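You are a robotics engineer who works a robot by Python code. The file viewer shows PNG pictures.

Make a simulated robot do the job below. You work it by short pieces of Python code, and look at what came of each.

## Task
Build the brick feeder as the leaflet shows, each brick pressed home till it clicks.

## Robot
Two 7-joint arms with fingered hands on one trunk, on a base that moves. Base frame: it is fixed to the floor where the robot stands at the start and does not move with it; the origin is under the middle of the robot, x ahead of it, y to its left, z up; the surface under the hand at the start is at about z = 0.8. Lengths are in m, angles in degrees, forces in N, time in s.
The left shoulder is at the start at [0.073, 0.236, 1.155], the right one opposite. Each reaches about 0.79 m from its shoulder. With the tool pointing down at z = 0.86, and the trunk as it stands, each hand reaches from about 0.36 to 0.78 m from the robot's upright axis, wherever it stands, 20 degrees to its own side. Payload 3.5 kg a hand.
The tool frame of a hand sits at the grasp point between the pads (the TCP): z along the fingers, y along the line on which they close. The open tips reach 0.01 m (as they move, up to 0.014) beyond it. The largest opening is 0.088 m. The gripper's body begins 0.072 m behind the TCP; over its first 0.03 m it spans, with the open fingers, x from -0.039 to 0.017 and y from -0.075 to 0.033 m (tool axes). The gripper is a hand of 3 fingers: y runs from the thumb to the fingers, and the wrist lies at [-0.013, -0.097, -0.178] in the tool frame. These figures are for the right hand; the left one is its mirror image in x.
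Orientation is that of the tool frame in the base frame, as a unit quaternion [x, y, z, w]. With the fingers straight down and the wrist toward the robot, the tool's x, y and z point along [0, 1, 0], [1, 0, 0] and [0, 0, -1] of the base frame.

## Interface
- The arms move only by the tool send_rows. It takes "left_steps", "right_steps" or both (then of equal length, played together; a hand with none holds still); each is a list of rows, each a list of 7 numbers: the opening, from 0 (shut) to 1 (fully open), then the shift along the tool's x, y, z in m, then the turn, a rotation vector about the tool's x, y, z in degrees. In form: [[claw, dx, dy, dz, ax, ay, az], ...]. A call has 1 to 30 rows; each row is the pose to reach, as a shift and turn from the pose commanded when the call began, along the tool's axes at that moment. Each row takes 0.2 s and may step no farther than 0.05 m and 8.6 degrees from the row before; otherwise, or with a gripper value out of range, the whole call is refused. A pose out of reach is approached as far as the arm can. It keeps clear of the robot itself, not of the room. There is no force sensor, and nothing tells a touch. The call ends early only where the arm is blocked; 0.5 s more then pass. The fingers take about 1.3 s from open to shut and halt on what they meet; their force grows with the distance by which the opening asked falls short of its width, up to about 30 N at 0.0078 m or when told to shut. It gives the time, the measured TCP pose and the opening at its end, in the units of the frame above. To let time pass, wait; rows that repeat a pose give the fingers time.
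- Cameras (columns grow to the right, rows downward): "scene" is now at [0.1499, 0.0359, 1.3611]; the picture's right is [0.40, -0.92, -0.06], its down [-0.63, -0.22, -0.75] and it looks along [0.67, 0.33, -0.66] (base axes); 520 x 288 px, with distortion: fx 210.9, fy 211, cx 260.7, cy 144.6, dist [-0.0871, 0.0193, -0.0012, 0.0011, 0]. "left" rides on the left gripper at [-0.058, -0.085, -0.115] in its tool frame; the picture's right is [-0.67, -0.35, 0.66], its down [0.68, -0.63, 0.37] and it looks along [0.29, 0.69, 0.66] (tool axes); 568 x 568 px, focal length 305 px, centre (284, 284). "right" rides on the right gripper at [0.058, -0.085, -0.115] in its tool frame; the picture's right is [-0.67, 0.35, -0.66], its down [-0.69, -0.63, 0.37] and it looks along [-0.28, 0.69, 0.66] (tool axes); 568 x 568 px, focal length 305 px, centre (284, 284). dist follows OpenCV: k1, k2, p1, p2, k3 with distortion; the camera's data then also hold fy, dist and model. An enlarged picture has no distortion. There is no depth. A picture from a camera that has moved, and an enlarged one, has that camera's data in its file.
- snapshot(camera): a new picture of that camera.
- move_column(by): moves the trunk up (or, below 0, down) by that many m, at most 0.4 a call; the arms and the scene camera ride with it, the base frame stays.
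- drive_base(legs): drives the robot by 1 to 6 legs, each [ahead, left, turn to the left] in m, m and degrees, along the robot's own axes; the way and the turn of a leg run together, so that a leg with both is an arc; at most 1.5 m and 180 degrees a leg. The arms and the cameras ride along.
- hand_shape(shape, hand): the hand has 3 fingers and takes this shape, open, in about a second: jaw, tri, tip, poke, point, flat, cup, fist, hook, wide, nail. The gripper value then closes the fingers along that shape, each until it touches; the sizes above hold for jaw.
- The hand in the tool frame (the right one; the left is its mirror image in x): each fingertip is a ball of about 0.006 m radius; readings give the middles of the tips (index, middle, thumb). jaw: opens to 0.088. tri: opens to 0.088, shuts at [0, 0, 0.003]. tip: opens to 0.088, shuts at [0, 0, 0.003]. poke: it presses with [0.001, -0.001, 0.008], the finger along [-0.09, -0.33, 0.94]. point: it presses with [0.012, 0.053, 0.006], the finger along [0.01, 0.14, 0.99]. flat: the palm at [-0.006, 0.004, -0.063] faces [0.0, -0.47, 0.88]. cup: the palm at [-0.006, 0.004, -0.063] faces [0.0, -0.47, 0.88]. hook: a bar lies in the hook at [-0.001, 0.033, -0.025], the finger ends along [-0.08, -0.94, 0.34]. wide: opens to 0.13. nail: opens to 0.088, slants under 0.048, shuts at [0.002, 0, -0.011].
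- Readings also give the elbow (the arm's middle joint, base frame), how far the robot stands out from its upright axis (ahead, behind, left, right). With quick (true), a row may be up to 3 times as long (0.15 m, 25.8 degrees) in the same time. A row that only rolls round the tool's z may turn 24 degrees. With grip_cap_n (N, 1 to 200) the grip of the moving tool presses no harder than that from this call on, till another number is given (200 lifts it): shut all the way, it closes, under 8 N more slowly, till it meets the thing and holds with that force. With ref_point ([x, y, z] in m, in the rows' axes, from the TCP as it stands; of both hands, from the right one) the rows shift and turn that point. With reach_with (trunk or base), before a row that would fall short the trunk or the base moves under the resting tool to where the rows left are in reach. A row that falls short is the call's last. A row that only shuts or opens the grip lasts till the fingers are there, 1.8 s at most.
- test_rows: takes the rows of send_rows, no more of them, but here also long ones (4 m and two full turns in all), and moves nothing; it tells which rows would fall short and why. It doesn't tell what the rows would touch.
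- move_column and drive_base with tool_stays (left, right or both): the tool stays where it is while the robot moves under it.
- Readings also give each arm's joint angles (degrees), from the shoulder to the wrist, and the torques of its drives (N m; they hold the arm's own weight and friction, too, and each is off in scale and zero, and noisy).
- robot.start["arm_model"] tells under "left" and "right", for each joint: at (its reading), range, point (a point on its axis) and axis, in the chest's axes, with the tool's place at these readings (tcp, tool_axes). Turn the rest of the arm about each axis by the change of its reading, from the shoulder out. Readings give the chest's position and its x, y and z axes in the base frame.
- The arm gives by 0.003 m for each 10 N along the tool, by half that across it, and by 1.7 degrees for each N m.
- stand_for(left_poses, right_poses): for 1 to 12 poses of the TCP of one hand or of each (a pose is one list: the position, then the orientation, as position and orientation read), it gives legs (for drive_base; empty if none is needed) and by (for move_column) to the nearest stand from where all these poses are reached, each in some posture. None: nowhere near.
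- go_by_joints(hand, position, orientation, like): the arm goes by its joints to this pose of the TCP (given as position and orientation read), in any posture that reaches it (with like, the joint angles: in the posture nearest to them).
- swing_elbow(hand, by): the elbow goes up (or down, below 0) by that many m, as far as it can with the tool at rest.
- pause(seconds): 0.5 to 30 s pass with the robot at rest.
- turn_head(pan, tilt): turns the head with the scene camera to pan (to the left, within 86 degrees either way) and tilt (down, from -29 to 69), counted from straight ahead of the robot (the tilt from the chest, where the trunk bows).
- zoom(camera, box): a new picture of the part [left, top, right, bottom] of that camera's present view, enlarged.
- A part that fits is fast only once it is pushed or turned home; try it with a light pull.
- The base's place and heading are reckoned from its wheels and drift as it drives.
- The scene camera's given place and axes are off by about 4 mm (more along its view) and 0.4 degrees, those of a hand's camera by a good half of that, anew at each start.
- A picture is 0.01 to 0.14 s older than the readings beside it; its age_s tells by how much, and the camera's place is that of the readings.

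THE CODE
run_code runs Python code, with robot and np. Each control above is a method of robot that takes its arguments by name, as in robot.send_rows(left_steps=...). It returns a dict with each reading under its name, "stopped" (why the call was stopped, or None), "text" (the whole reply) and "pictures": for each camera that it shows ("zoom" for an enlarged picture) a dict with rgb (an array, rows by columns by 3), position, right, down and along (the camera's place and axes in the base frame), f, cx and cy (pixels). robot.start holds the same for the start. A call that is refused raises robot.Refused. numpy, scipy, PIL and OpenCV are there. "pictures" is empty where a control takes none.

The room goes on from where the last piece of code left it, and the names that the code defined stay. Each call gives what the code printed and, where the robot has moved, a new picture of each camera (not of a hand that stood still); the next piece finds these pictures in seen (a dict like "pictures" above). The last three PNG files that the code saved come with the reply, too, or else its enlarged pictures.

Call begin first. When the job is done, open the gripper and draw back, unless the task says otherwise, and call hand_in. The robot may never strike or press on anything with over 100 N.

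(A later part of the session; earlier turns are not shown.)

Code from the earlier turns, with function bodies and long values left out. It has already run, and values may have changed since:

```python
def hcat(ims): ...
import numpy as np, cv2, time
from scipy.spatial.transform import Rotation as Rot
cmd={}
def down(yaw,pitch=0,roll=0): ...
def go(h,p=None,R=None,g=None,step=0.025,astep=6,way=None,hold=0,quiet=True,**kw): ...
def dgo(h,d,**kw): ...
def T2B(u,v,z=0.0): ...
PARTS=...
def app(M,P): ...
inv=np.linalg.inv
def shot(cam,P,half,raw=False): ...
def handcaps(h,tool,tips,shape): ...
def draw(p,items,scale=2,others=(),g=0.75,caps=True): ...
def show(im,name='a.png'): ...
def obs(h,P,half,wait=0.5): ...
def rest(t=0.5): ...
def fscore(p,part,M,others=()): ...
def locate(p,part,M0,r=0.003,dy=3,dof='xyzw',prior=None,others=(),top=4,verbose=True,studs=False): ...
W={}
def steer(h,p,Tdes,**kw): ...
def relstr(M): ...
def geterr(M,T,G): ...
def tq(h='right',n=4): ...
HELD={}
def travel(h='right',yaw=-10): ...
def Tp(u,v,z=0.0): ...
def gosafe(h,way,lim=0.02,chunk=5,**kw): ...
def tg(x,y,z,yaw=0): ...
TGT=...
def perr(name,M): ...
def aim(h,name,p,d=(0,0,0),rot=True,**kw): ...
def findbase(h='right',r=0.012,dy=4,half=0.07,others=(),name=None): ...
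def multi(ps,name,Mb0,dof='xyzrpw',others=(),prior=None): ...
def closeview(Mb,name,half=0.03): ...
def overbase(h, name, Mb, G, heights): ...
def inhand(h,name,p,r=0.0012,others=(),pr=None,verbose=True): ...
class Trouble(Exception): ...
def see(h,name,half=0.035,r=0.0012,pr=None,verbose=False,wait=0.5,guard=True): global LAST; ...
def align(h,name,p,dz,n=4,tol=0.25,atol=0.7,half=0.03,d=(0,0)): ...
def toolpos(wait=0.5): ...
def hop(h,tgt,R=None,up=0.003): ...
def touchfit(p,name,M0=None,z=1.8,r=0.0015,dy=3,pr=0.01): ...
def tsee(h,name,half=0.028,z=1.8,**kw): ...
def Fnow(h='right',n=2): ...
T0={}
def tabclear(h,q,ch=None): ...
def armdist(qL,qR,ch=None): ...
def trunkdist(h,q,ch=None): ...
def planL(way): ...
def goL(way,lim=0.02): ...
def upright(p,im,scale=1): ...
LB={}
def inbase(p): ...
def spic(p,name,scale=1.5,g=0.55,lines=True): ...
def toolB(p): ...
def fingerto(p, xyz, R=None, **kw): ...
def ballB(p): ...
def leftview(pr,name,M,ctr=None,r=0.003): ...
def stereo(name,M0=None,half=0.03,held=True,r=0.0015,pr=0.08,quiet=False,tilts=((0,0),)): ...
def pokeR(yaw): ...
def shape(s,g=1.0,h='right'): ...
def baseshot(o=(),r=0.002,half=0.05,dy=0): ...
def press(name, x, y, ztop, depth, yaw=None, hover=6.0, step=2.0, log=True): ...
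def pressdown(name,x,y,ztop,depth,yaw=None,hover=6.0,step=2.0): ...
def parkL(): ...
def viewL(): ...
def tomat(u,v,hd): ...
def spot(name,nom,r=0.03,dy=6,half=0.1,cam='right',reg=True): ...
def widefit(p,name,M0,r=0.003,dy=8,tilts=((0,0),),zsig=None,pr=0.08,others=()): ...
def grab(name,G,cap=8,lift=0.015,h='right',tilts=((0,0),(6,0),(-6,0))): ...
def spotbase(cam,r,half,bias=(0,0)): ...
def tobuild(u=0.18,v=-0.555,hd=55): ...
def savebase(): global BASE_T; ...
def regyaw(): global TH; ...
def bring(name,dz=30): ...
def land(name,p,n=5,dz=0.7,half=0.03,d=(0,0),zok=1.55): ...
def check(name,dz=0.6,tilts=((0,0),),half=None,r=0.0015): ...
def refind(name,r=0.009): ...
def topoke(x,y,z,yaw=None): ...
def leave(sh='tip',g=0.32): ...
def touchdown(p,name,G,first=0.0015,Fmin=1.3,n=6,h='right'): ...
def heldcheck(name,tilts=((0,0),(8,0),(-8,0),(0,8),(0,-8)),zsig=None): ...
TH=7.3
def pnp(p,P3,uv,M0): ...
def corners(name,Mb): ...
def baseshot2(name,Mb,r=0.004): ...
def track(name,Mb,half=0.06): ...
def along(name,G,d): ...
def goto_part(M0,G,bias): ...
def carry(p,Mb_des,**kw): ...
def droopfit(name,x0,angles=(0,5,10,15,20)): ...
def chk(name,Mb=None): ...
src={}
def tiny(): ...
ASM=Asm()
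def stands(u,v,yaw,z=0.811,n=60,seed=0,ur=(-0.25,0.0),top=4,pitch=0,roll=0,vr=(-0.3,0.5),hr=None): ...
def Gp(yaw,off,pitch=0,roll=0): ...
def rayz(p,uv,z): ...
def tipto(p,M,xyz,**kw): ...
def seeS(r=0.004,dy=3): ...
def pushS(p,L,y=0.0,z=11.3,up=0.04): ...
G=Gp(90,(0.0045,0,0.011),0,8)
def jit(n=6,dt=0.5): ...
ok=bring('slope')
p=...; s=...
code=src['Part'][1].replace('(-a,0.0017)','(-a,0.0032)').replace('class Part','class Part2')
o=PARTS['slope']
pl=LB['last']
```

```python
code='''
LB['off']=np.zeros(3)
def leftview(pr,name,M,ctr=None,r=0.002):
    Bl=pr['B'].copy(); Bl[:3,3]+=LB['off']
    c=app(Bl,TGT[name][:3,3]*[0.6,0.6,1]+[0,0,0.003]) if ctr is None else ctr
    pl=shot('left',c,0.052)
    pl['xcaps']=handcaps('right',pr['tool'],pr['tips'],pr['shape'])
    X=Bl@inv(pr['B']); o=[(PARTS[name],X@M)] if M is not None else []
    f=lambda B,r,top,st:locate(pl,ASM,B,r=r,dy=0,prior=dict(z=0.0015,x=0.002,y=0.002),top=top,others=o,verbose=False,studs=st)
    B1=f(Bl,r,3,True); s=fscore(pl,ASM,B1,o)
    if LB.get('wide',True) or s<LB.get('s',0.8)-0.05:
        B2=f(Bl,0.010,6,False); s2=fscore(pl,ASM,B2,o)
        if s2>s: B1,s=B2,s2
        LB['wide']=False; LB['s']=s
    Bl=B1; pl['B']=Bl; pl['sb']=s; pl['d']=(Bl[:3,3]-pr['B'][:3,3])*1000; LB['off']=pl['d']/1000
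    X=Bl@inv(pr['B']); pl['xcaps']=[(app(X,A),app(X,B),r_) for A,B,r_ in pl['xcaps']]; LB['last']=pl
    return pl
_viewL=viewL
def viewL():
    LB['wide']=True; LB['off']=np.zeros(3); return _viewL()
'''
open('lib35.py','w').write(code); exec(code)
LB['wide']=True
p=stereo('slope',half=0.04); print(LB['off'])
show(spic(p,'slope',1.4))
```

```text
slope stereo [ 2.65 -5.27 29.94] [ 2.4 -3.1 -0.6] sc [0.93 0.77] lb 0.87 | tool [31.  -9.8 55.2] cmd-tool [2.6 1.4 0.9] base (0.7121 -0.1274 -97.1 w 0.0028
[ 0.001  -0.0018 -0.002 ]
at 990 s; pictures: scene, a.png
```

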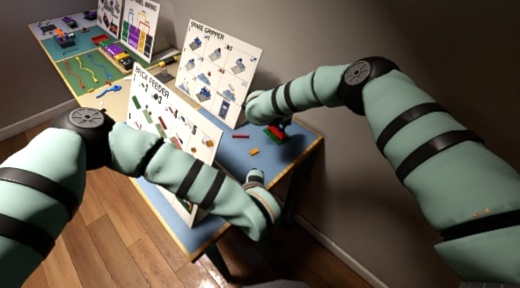

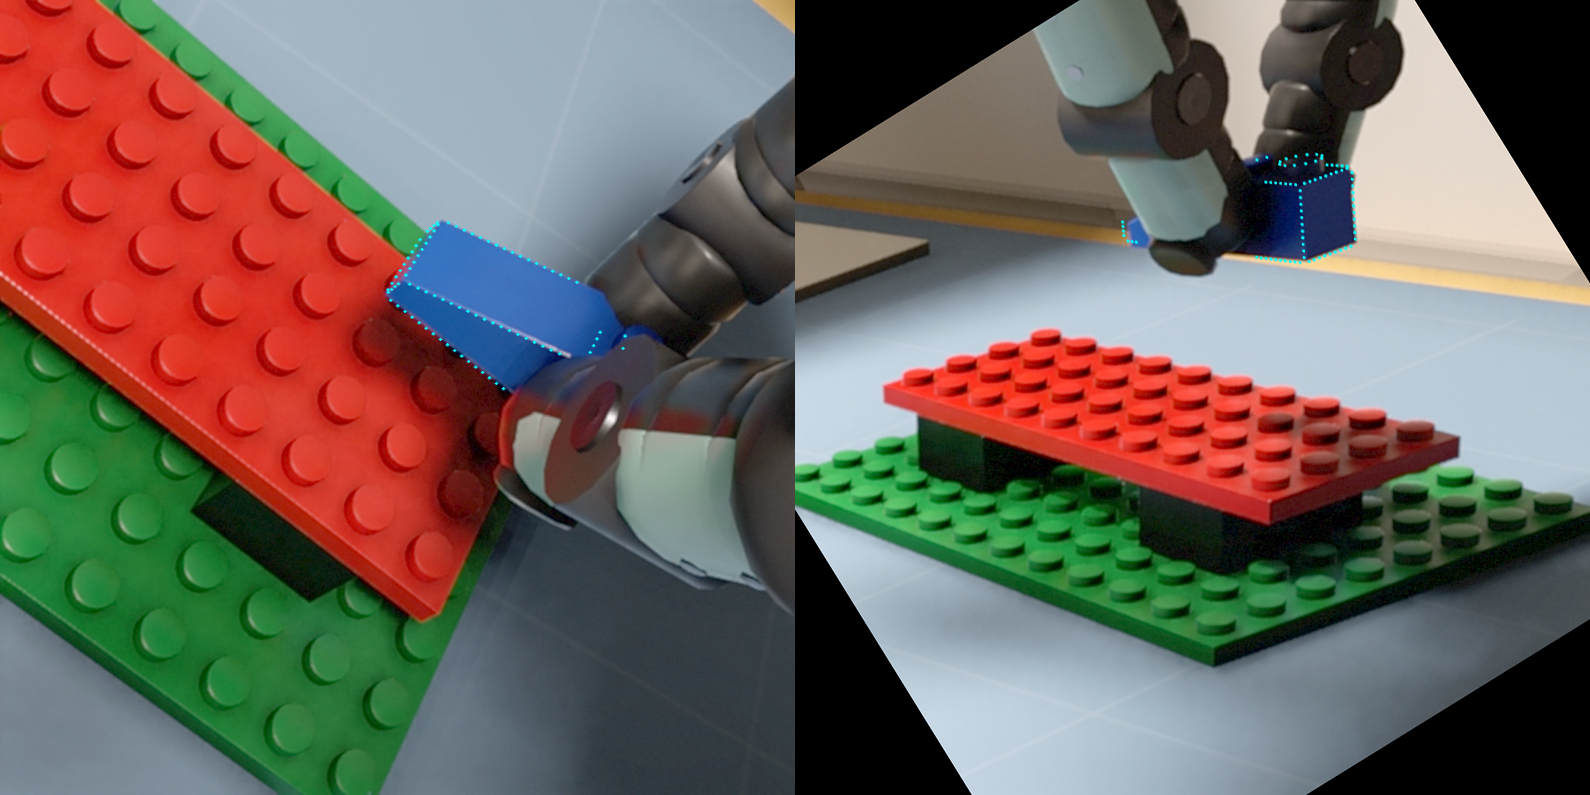

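```python
aim('right','slope',p,(0,0,9)); p=stereo('slope',half=0.035,tilts=((0,0),(3,0),(-3,0)))
aim('right','slope',p,(0,0,4.5)); p=stereo('slope',half=0.03,tilts=((0,0),(3,0),(-3,0)))
print(np.round(app(toolB(p),p['tips'][[0,2]])*1000,1))
show(spic(p,'slope',1.4))
```

```text
slope stereo [-0.8   2.37  9.24] [ 1.4 -0.2 -0.1] sc [0.93 0.78] lb 0.85 | tool [28.  -2.  34.2] cmd-tool [-0.8  1.4  0.4] base (0.7132 -0.1282 -97.0 w 0.0028
slope stereo [ 0.14 -0.93  4.19] [ 0.2 -0.6  0.1] sc [0.92 0.79] lb 0.85 | tool [28.9 -5.2 29.1] cmd-tool [0.9 1.4 1.2] base (0.7125 -0.1281 -96.9 w 0.0028
[[ 27.6   1.6  26.9]
 [ 28.2 -13.2  26.2]]
at 994 s; pictures: scene, right, a.png
```

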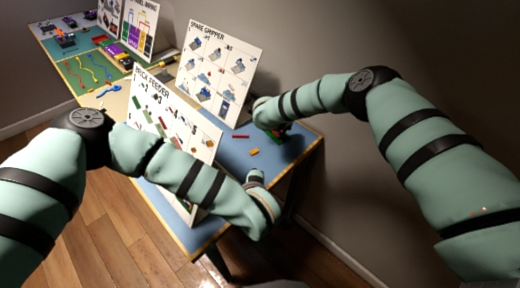

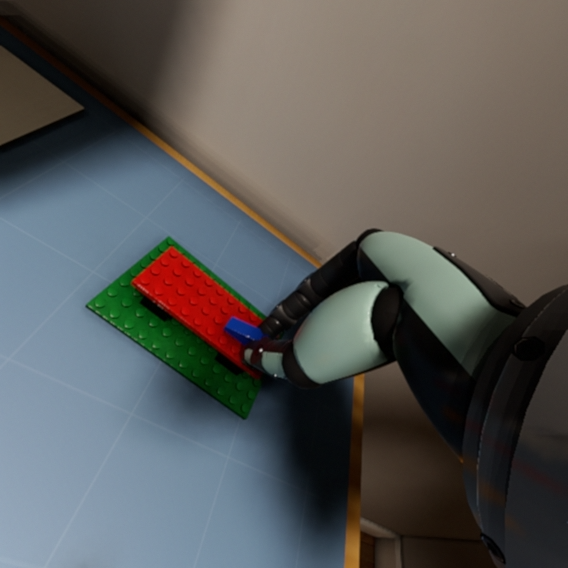

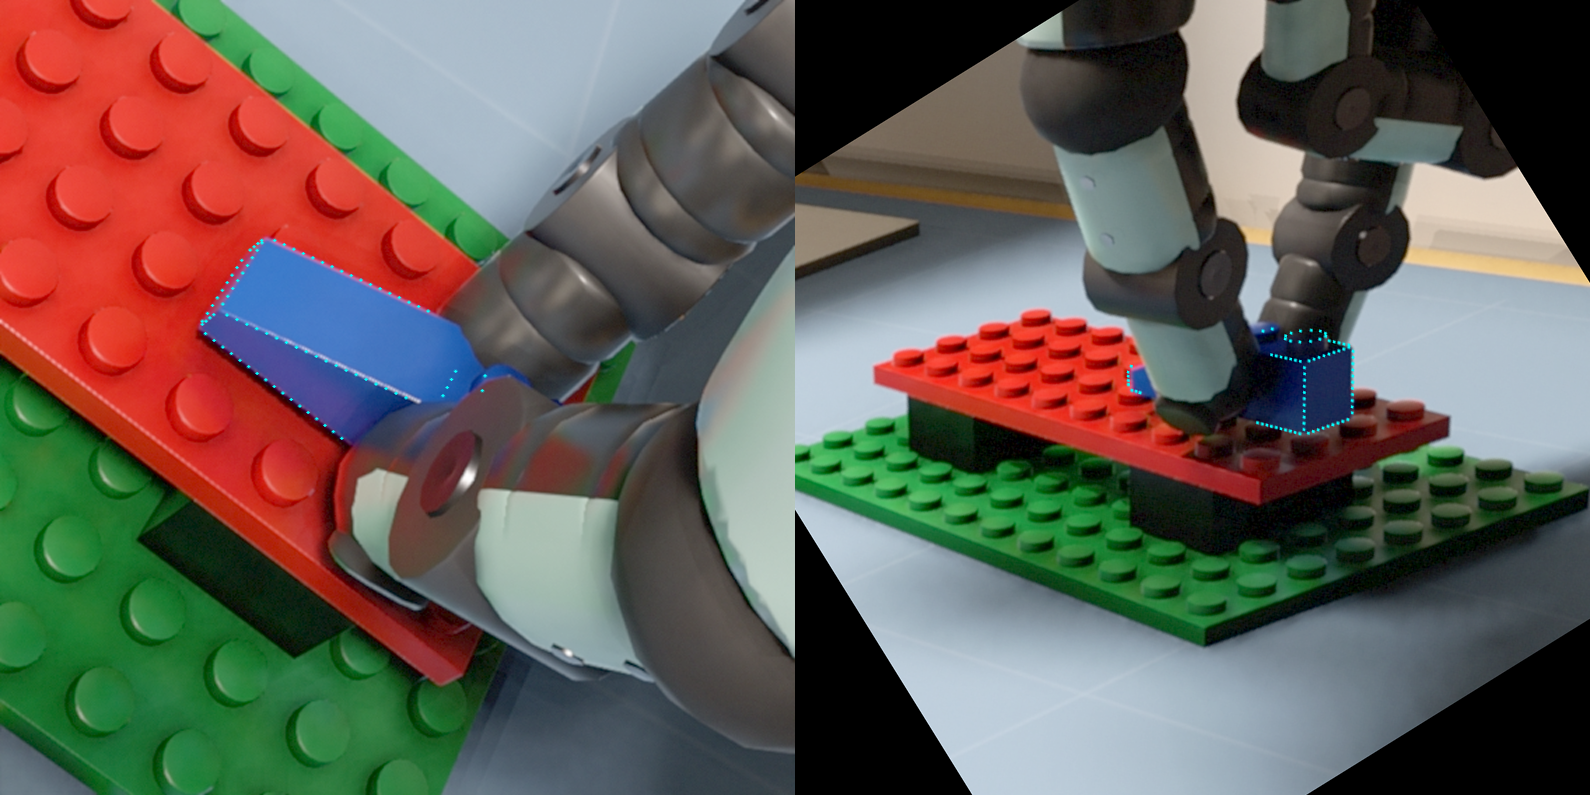

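```python
T0['right']=tq()
p,ok=land('slope',p,dz=1.0,zok=1.75); print(ok)
print(np.round(app(toolB(p),p['tips'][[0,2]])*1000,1))
show(spic(p,'slope',1.4))
```

```text
right at [ 0.6866 -0.0696  0.8285] err mm [-1.9 -3.2  1. ] deg [0.15 0.03 0.06] w 0.0035 elbow [0.6067, -0.3259, 1.1804]
slope stereo [ 0.32 -0.95  2.17] [-2.4  1.2  7.9] sc [0.94 0.77] lb 0.85 | tool [29.2 -5.6 27.3] cmd-tool [ 1.2  3.  -0.7] base (0.7135 -0.1294 -96.9 w 0.0035
     F [ 0.2  0.5 -1. ]
slope stereo [-1.74  1.16  2.18] [-3.4  1.  -6.1] sc [0.93 0.68] lb 0.84 | tool [28.1 -3.9 26.8] cmd-tool [ 0.7  1.3 -0.3] base (0.7125 -0.1283 -96.8 w 0.0035
     F [0.3 0.1 0.1]
right at [ 0.6876 -0.0706  0.8273] err mm [-0.9 -3.5  0.3] deg [0.01 0.28 0.03] w 0.0038 elbow [0.6026, -0.3221, 1.1778]
slope stereo [-0.31  0.33  1.96] [-2.6  0.3 -1.6] sc [0.96 0.72] lb 0.84 | tool [29.1 -4.2 26.5] cmd-tool [ 0.9  2.6 -0.3] base (0.7123 -0.1296 -97.0 w 0.0038
     F [ 0.2 -0.  -1.8]
right at [ 0.6874 -0.0708  0.8273] err mm [-1.  -3.6  0.3] deg [-0.01  0.56 -0.04] w 0.0038 elbow [0.6047, -0.3277, 1.1771]
slope stereo [0.11 0.07 1.95] [-2.8  0.5 -0.7] sc [0.94 0.73] lb 0.84 | tool [29.5 -4.5 26.6] cmd-tool [ 1.5  2.7 -0.6] base (0.7119 -0.1294 -97.0 w 0.0038
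     F [ 0.1  0.2 -2.7]
right at [ 0.688  -0.0708  0.8273] err mm [-0.4 -3.6  0.3] deg [0.29 0.2  0.07] w 0.0038 elbow [0.6081, -0.3253, 1.1788]
slope stereo [0.11 0.5  1.96] [-2.3  0.3 -0. ] sc [0.93 0.73] lb 0.85 | tool [29.4 -4.1 26.6] cmd-tool [ 1.1  3.2 -0.9] base (0.7119 -0.1300 -97.0 w 0.0038
     F [-0.4 -0.4 -1.6]
False
[[ 27.7   4.4  23.1]
 [ 27.  -10.8  24.9]]
at 1008 s; pictures: scene, a.png
```

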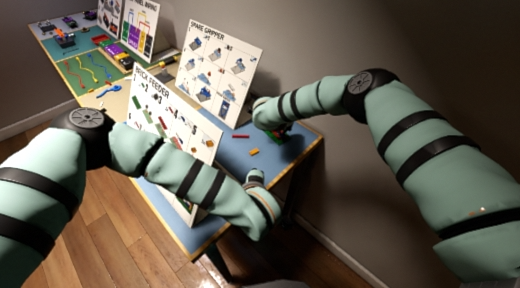

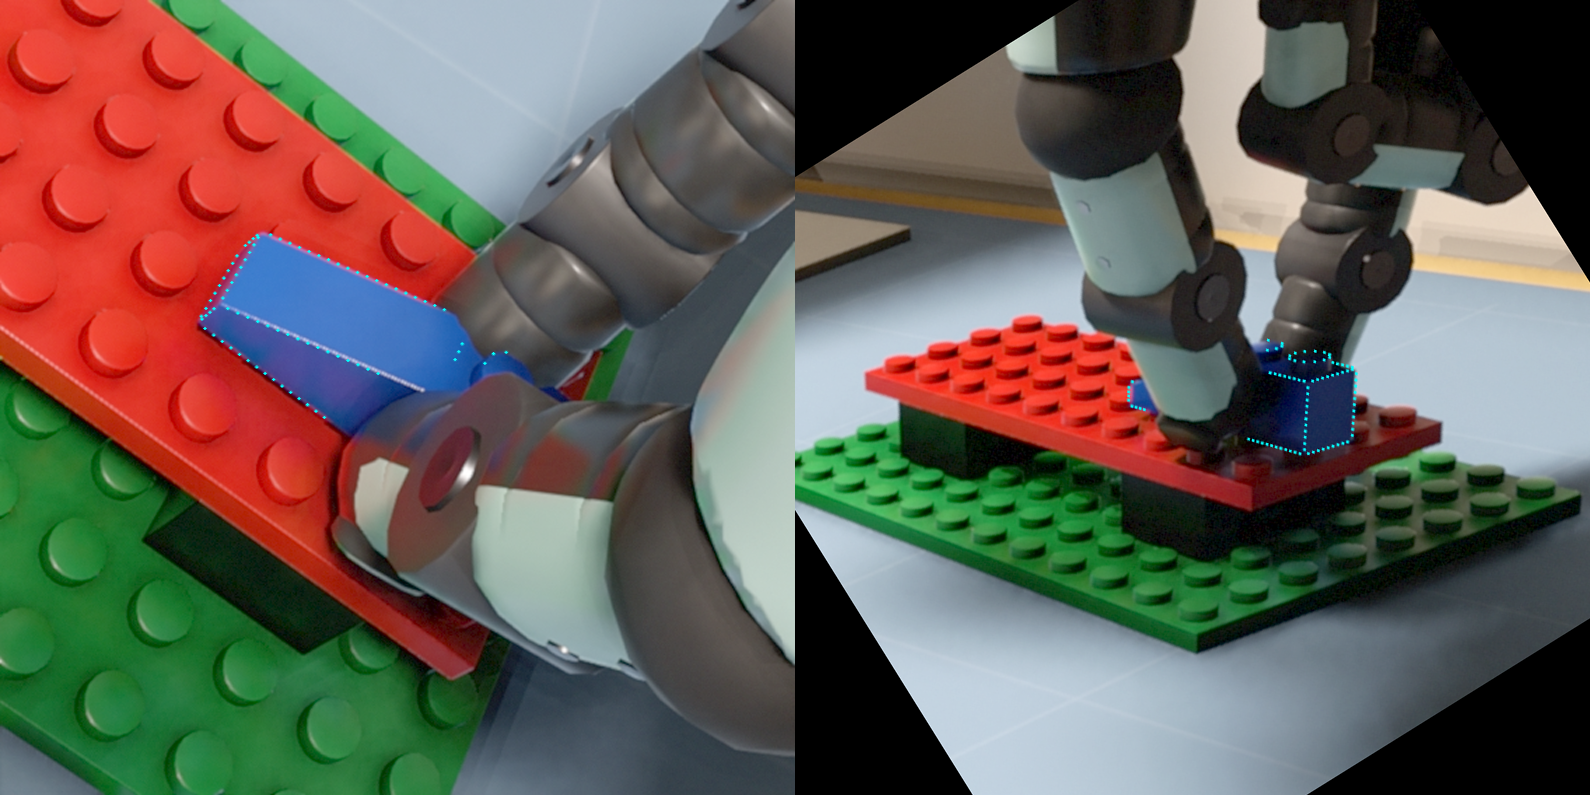

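```python
go('right',g=0.15,hold=2)
p=stereo('slope',M0=W['slope'],held=False)
dgo('right',[0,0,0.028],step=0.007)
p=check('slope',1.6,((0,0),(3,0),(-3,0)))
show(spic(p,'slope',1.4))
```

```text
right at [ 0.6877 -0.0704  0.8272] err mm [-0.7 -3.2  0.2] deg [0.29 0.2  0.07] w 0.015 elbow [0.604, -0.327, 1.1769]
slope stereo [-3.34 -4.74  4.97] [-4.1  1.5 -3.9] sc [0.86 0.49] lb 0.83 | tool [26.1 -5.1 26.3] cmd-tool [ 1.1  2.2 -0.3] base (0.7129 -0.1325 -97.7 w 0.0151
right at [ 0.6878 -0.07    0.8536] err mm [-0.6 -2.8 -1.4] deg [0.29 0.2  0.07] w 0.0126 elbow [0.6072, -0.331, 1.2007]
slope stereo [0.38 1.52 2.13] [-1.8  1.5  1. ] sc [0.38 0.86] lb 0.84 | tool [29.6  1.  52.9] cmd-tool [0.9 2.8 1.3] base (0.7074 -0.1289 -97.8 w 0.0126
at 1013 s; pictures: scene, right, a.png
```

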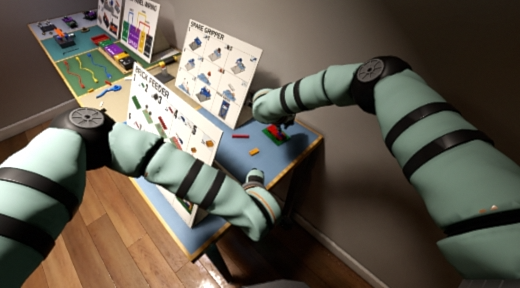

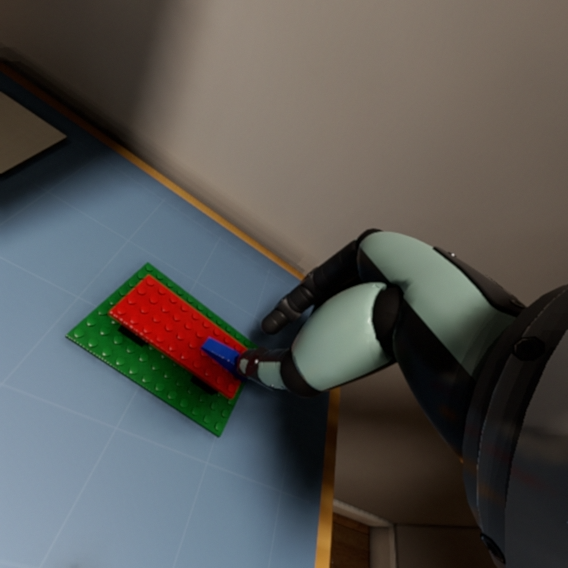

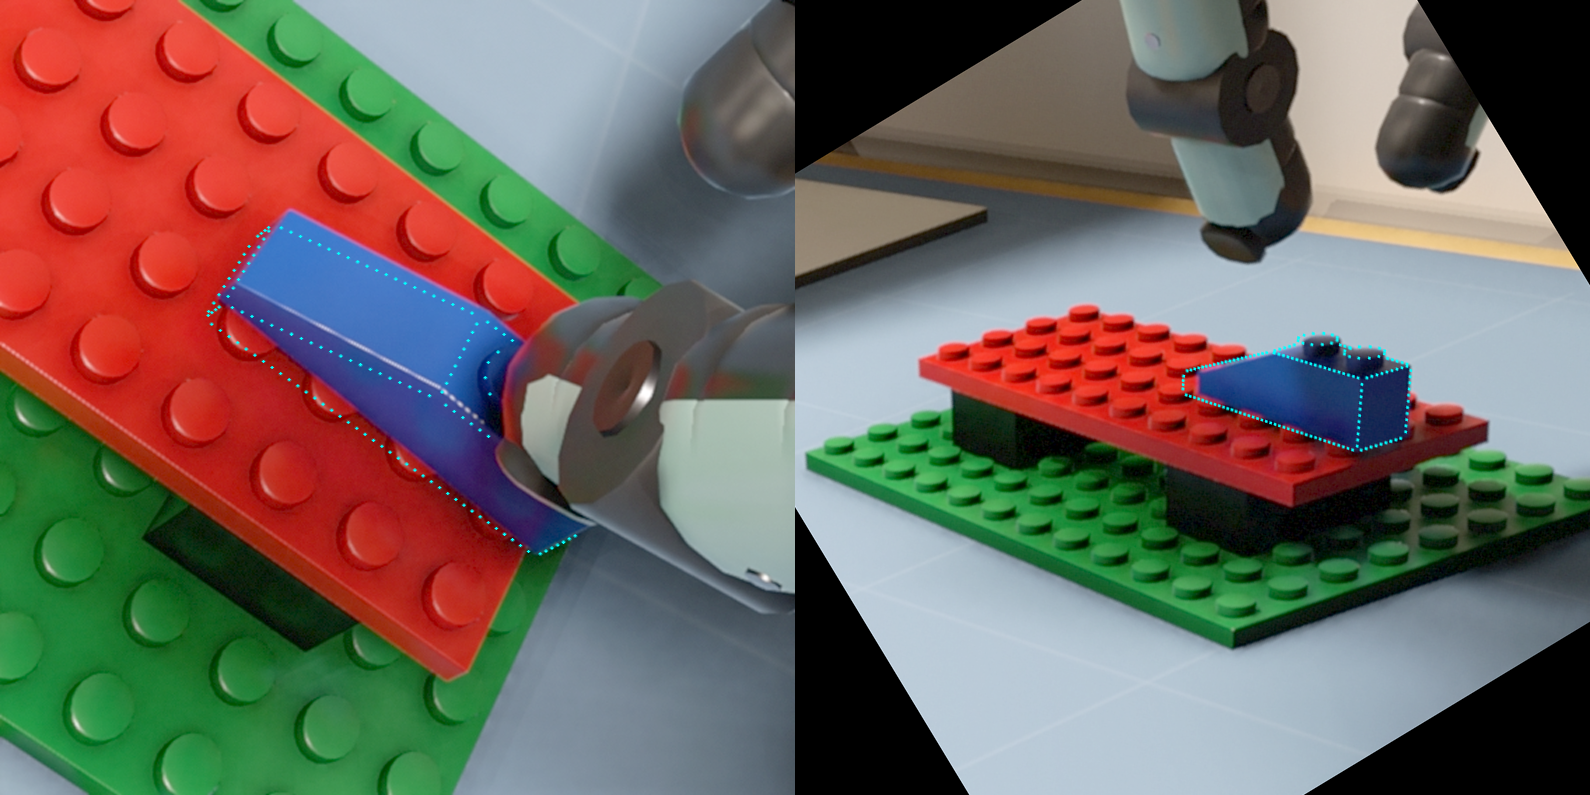

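```python
code='''
def rest_fit(name,r=0.004,dy=10,half=None,dz=1.75,tilts=((0,0),),M0=None):
    part=PARTS[name]; half=half or max(0.03,part.a+0.012)
    refind(name)
    p=obs('right',(W['base']@TGT[name])[:3,3]+[0,0,0.005],half); Mb0=tg(0,0,dz)@TGT[name] if M0 is None else M0
    M=locate(p,part,W['base']@Mb0,r=r,dy=dy,dof='xyw',prior={},top=6,verbose=False,studs=True)
    return stereo(name,M0=M,held=False,half=half,tilts=tilts,r=0.001)
'''
open('lib35.py','a').write(code); exec(code)
p=rest_fit('slope'); show(spic(p,'slope',1.4))
```

```text
slope stereo [0.81 2.91 1.8 ] [ 0.6 -0.3 -3.3] sc [0.91 0.9 ] lb 0.86 | tool [29.6  1.1 52.9] cmd-tool [0.8 2.9 1.4] base (0.7074 -0.1289 -97.8 w 0.0126
at 1014 s; pictures: scene, a.png
```

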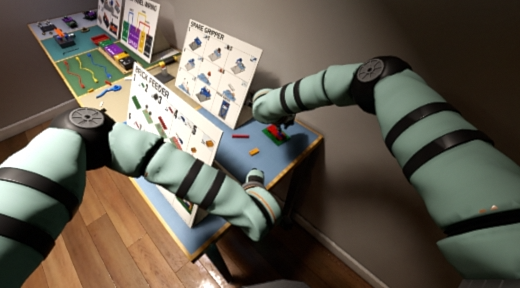

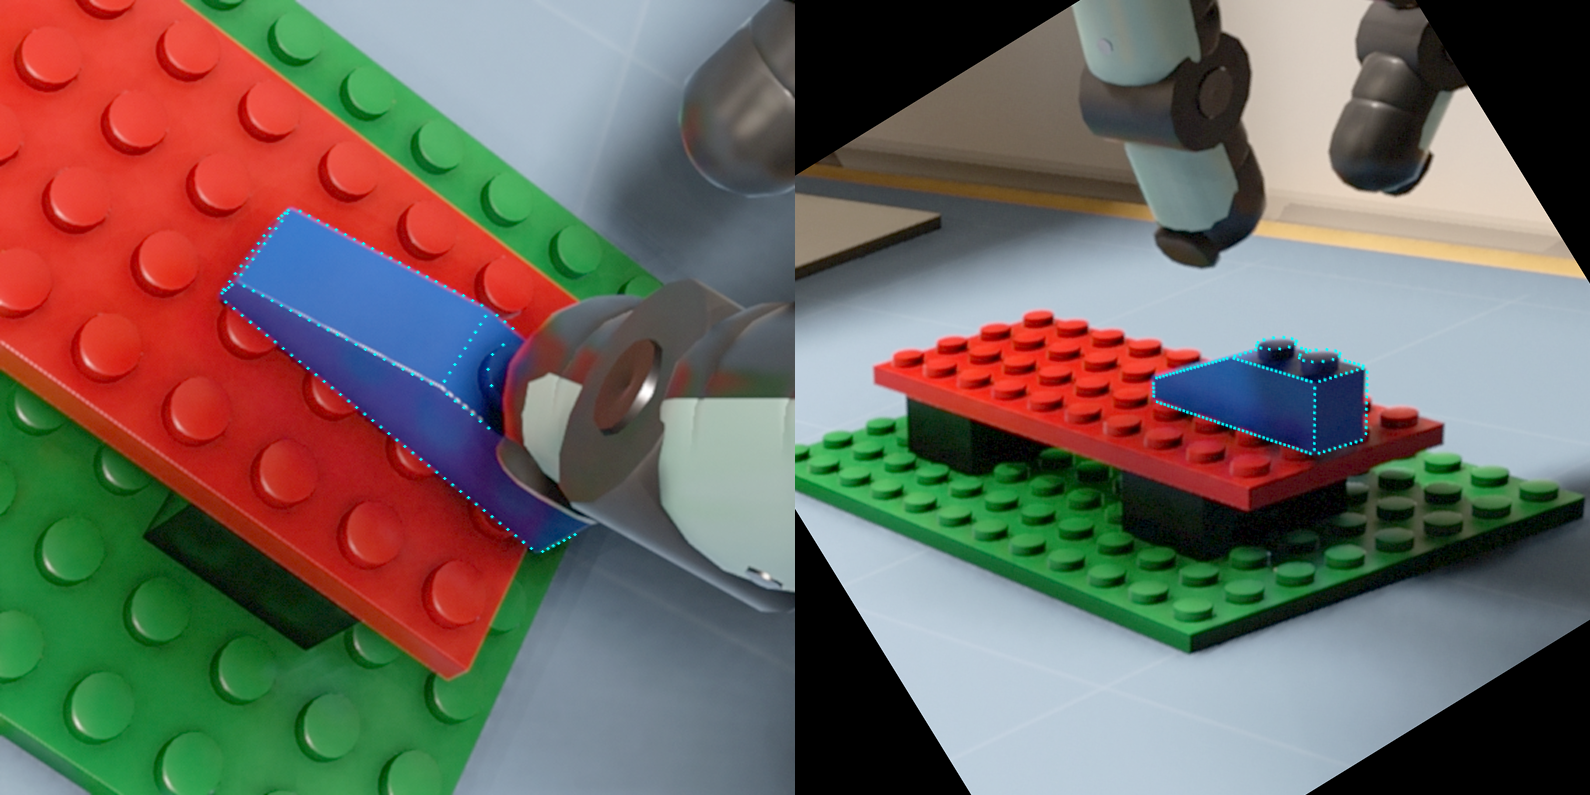

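```python
Gs=inv(HELD['right']); print(np.round(Gs[:3,3]*1000,1),np.round(Rot.from_matrix(down(90).T@Gs[:3,:3]).as_rotvec(degrees=True),1))
G=Gp(90,(0.0045,0.0,0.0116),4,3)
go('right',g=0.19,hold=1)
name='slope'
for dz in (0.008,0.0):
    Td=W[name]@G; Td[2,3]+=dz; steer('right',p,Td,step=0.008)
    p=stereo(name,M0=W[name],held=False); print(relstr(geterr(W[name],p['tool'],G)),np.round(app(inv(W[name])@p['tool'],p['tips'][[0,2]])*1000,1).tolist())
show(spic(p,'slope',1.2))
```

```text
[ 5.3 -0.9  8.7] [-5.6  6.3  1.3]
right at [ 0.6878 -0.0699  0.8535] err mm [-0.6 -2.7 -1.5] deg [0.29 0.2  0.07] w 0.0159 elbow [0.6072, -0.331, 1.2007]
slope stereo [0.72 2.87 1.81] [ 0.4  0.1 -3.1] sc [0.87 0.82] lb 0.84 | tool [29.1 -1.6 37.5] cmd-tool [1.  1.8 1.7] base (0.7075 -0.1280 -97.9 w 0.0161
mm [-0.12 -0.06  8.08] deg [ 0.14 -0.52 -0.31] [[4.6, 13.9, 16.0], [4.1, -16.0, 16.9]]
slope stereo [0.52 2.92 1.82] [ 0.6  0.4 -2.9] sc [0.85 0.74] lb 0.84 | tool [28.2 -1.  30.1] cmd-tool [-0.   1.5  0.6] base (0.7080 -0.1288 -97.9 w 0.0161
mm [-0.92  0.4   0.74] deg [-0.11 -0.21 -0.01] [[3.8, 14.4, 8.6], [3.4, -15.5, 9.7]]
at 1017 s; pictures: scene, right, a.png
```

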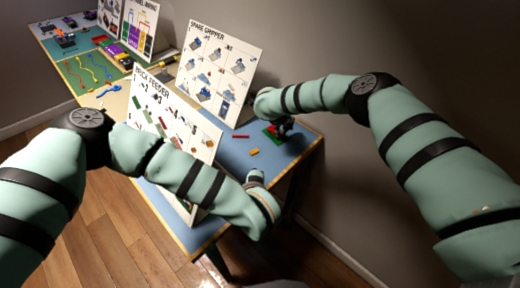

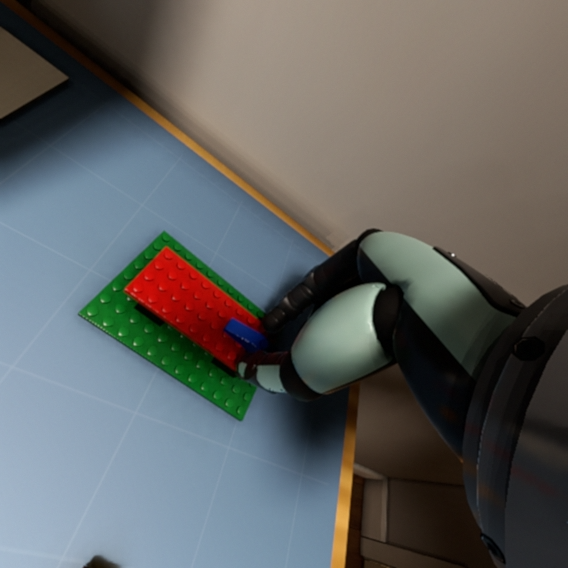

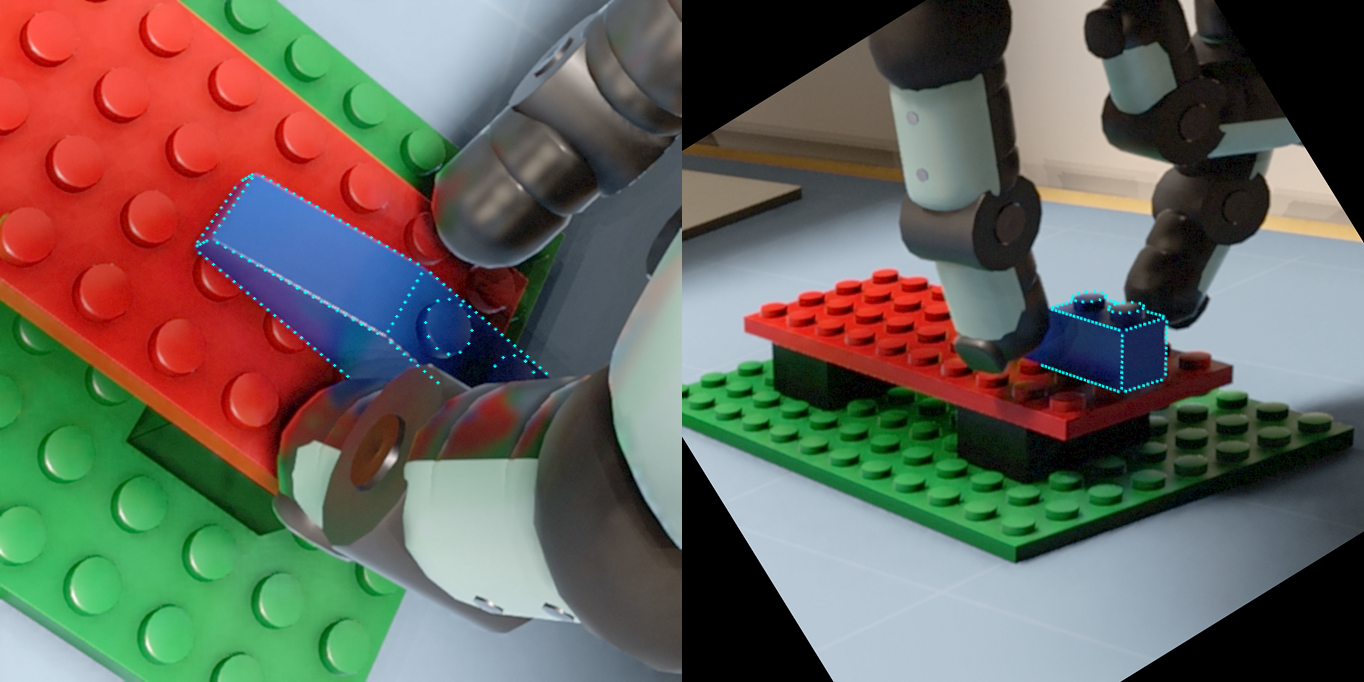

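```python
dgo('right',[0,0,-0.0013])
p=stereo(name,M0=W[name],held=False); print(relstr(geterr(W[name],p['tool'],G)),np.round(app(inv(W[name])@p['tool'],p['tips'][[0,2]])*1000,1).tolist())
go('right',g=0.0,hold=2,grip_cap_n=5); rest(1.0)
p=stereo(name,M0=W[name],held=True,tilts=((0,0),(5,0),(-5,0))); print(relstr(geterr(W[name],p['tool'],G)),np.round(app(inv(W[name])@p['tool'],p['tips'][[0,2]])*1000,1).tolist())
show(spic(p,'slope',1.2))
```

```text
slope stereo [0.57 2.9  1.76] [ 0.5  0.3 -3. ] sc [0.85 0.73] lb 0.83 | tool [28.8 -1.1 29. ] cmd-tool [0.  2.6 0.1] base (0.7080 -0.1293 -97.9 w 0.0161
mm [-0.34  0.32 -0.37] deg [-0.09 -0.19  0.05] [[4.3, 14.3, 7.5], [4.0, -15.6, 8.6]]
slope stereo [0.48 3.21 2.53] [-2.6  1.2  0.9] sc [0.89 0.72] lb 0.84 | tool [28.8 -1.1 29. ] cmd-tool [0.  2.6 0.1] base (0.7080 -0.1292 -98.0 w 0.0045
mm [-0.37 -0.87 -1.03] deg [ 3.03 -1.04 -3.75] [[3.1, 8.2, 7.2], [3.7, -9.2, 6.8]]
at 1022 s; pictures: scene, right, a.png
```

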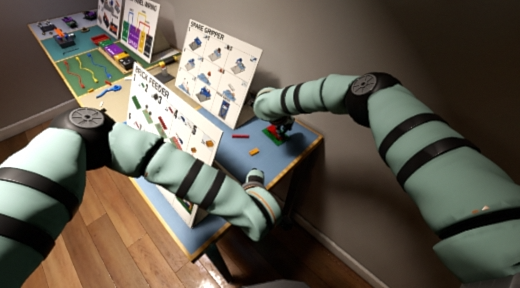

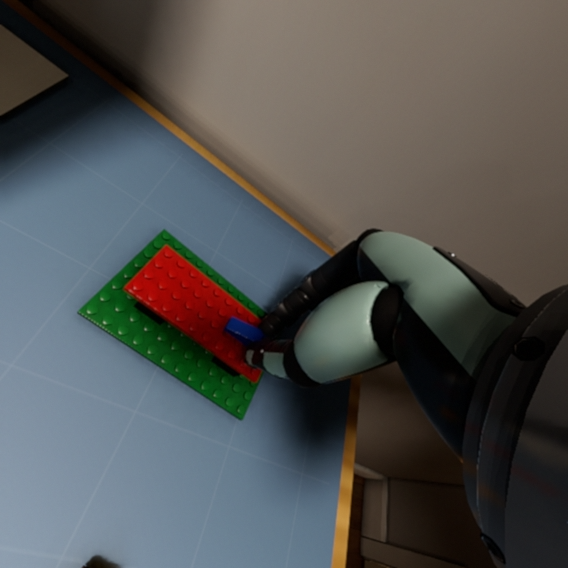

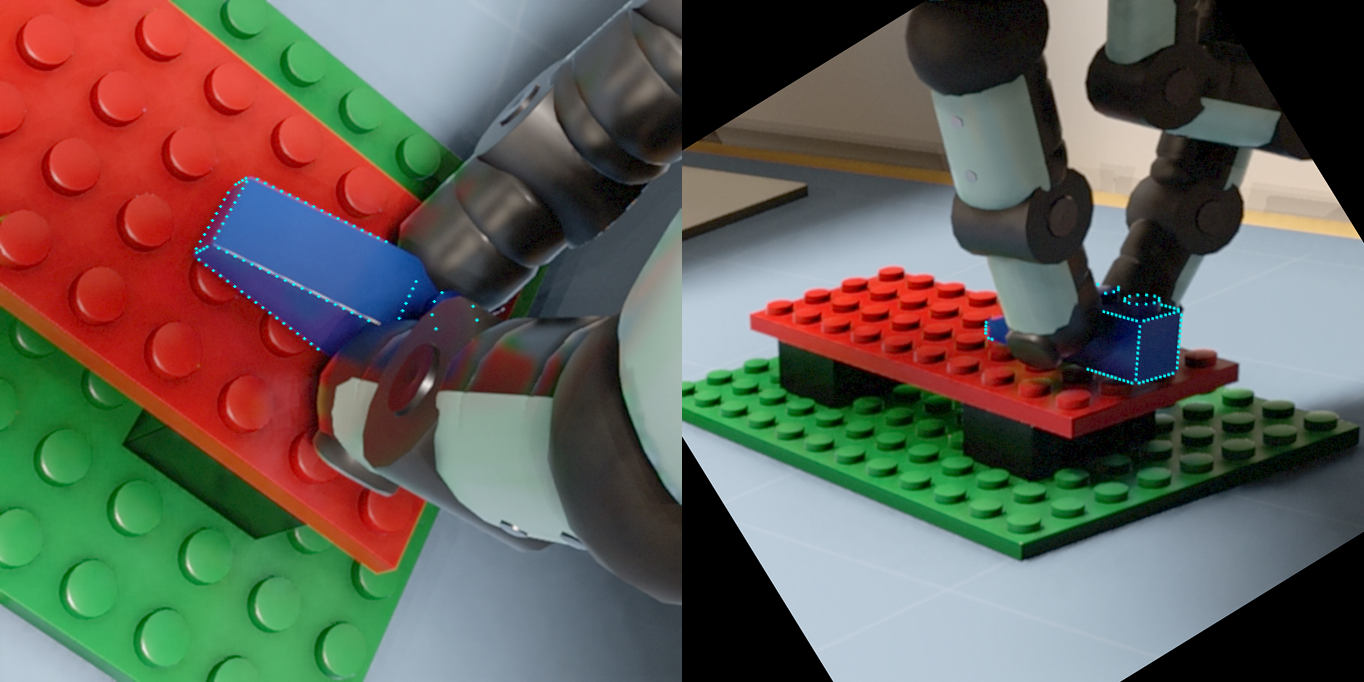

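```python
aim('right','slope',p,(0,0,3.8)); p=stereo('slope',half=0.03)
T0['right']=tq()
p,ok=land('slope',p,dz=1.0,zok=1.7,n=4); print(ok)
print(np.round(app(toolB(p),p['tips'][[0,2]])*1000,1))
show(spic(p,'slope',1.4))
```

```text
slope stereo [-0.44 -0.06  4.1 ] [-0.  -0.5 -3.1] sc [0.92 0.71] lb 0.84 | tool [28.1 -5.2 30.6] cmd-tool [1.1 1.7 0. ] base (0.7073 -0.1282 -97.8 w 0.0045
slope stereo [ 0.06 -0.38  1.93] [ 0.9 -0.  -1. ] sc [0.94 0.69] lb 0.84 | tool [28.5 -5.5 28. ] cmd-tool [0.9 1.7 0.1] base (0.7080 -0.1284 -98.0 w 0.0041
     F [ 0.  -0.1 -1.2]
slope stereo [ 0.01 -0.06  1.68] [-0.4  0.7  0.6] sc [0.92 0.71] lb 0.85 | tool [28.3 -4.9 27.7] cmd-tool [0.1 1.6 0.5] base (0.7085 -0.1286 -98.0 w 0.0041
     F [ 0.3  0.1 -1.3]
True
[[ 27.2   4.1  24.3]
 [ 27.9 -12.6  24.7]]
at 1030 s; pictures: scene, right, a.png
```

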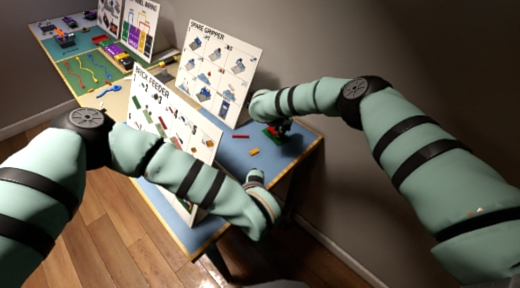

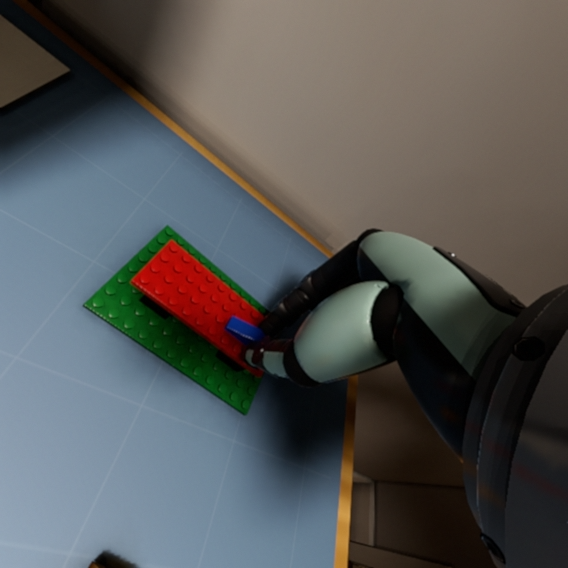

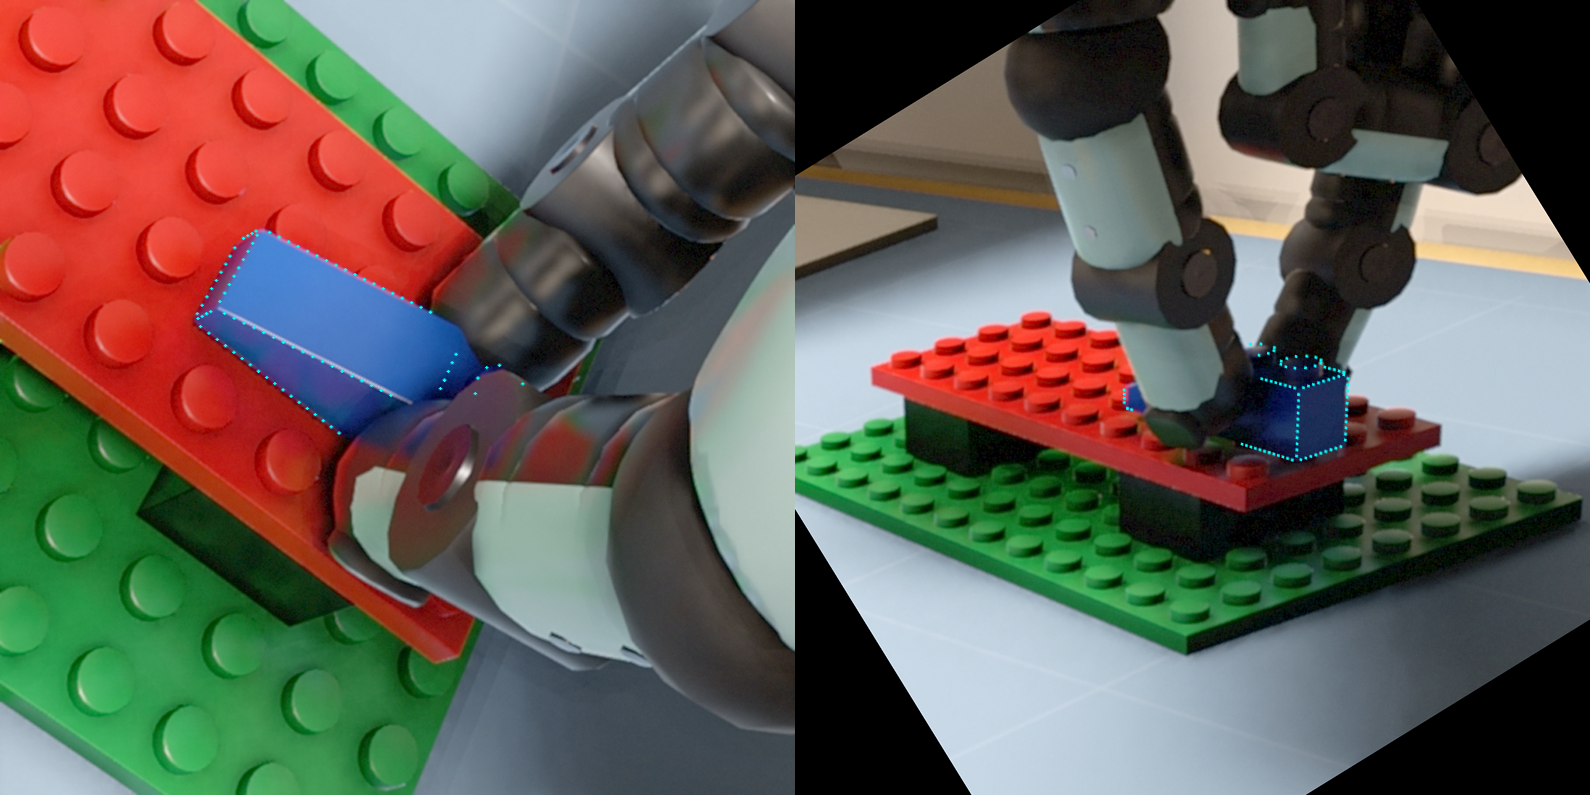

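```python
code='''
def letgo(g,first=0.0015,up=0.028):
    c=cmd['right'][0].copy()
    return go('right',g=g,way=[(c+[0,0,first],None),(c+[0,0,first+0.001],None),(c+[0,0,0.006],None),(c+[0,0,0.012],None),(c+[0,0,up],None)],step=0.009)
'''
open('lib35.py','a').write(code); exec(code)
letgo(0.135)
p=rest_fit('slope',dz=1.6); show(spic(p,'slope',1.4))
```

```text
slope stereo [0.26 0.05 1.37] [-1.  -0.3 -0.1] sc [0.9  0.92] lb 0.86 | tool [28.4 -4.2 54.8] cmd-tool [1.5 2.6 0.5] base (0.7067 -0.1293 -98.9 w 0.0103
at 1033 s; pictures: scene, right, a.png
```

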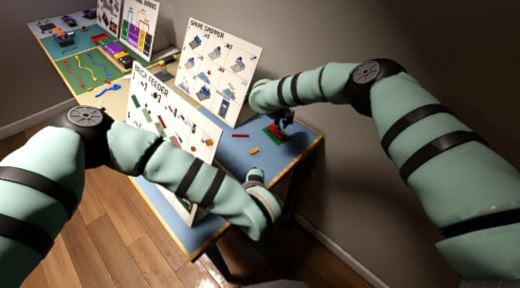

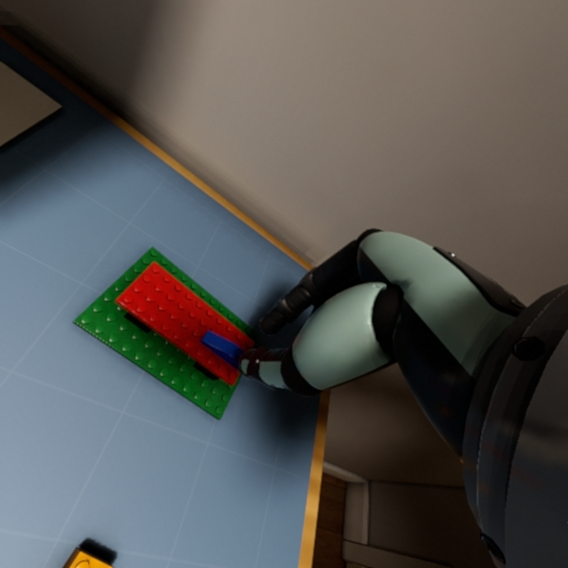

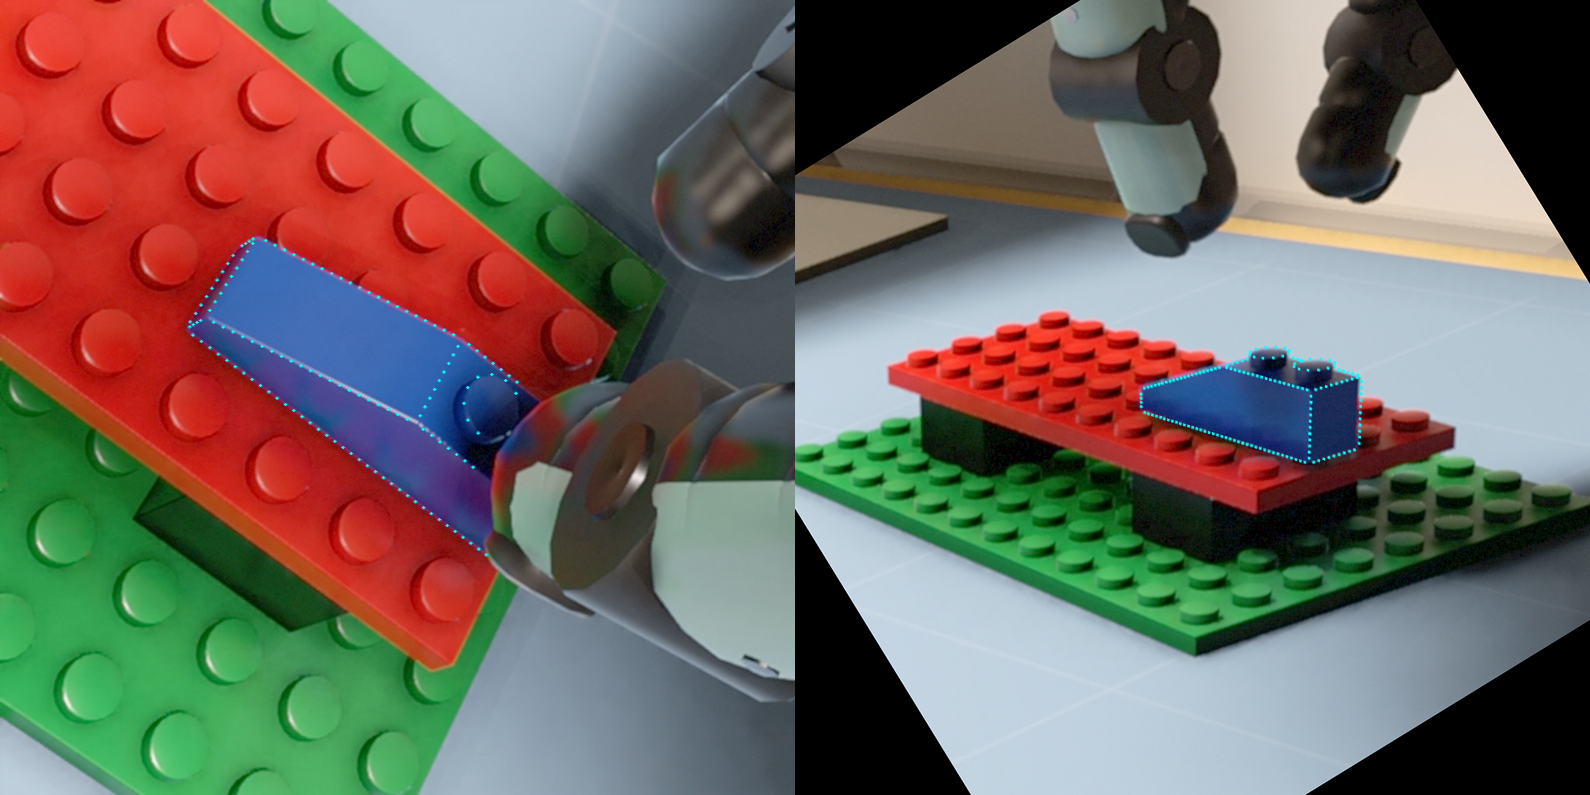

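```python
dgo('right',[0,0,0.02])
topoke(27.5,-4,55)
press('slope',27.5,-4,28.7,5)
dgo('right',[0,0,0.012])
p=rest_fit('slope',dz=0.8,r=0.002,dy=2); print(corners('slope',p['Mb'])[[0,1,5,6]]); show(spic(p,'slope',1.2))
```

```text
right at [ 0.6813 -0.0704  0.8756] err mm [-1.3 -3.9 -0.8] deg [-0.09  0.29 -0.14] w 0.0103 elbow [0.6087, -0.3306, 1.2058]
plan q [  83.   57. -106.   82.  -15.  -10.  128.] err 0.0 {'BF': (0.105, 'wrist'), 'SG': (0.118, 'cam'), 'wall': (0.053, 'wrist')}
right at [ 0.6812 -0.0705  0.8626] err mm [-0.6 -2.9 -1.1] deg [-0.07  0.15 -0.06] w 0.0 elbow [0.6908, -0.4041, 1.2108]
right at [ 0.6804 -0.0715  0.8575] err mm [-1.  -3.4  0.1] deg [-0.03  0.36  0.33] w 0.0 elbow [0.7203, -0.4497, 1.1757]
arrived q [81.4, 58.0, -103.4, 83.6, -8.4, -10.6, 120.6] {'BF': (0.11, 'wrist'), 'SG': (0.132, 'palm'), 'wall': (0.055, 'wrist')}
right at [ 0.6846 -0.0697  0.8421] err mm [-0.5 -2.6 -1.5] deg [-0.02  0.03  0.07] w 0.0 elbow [0.7221, -0.4551, 1.1468]
right at [ 0.6838 -0.0712  0.8345] err mm [-1.2 -3.9  1. ] deg [-0.02  0.15  0.09] w 0.0 elbow [0.7174, -0.4582, 1.1395]
press (27.5, -4) depth 5 F [ 0.1  2.4 -4.7] tip [2.2 0.8 3.1] sb 0.82
slope stereo [-0.18  0.18  1.21] [-0.7 -0.   0. ] sc [0.92 0.93] lb 0.87 | tool [28.1 -3.3 56.7] cmd-tool [ 1.   2.  -0.4] base (0.7085 -0.1299 -98.5 w 0.0
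[[ 7.9 -7.7 17.3]
 [39.7 -7.7 17.3]
 [ 7.9  0.1 17.2]
 [39.7  0.1 17.2]]
at 1047 s; pictures: scene, right, a.png
```

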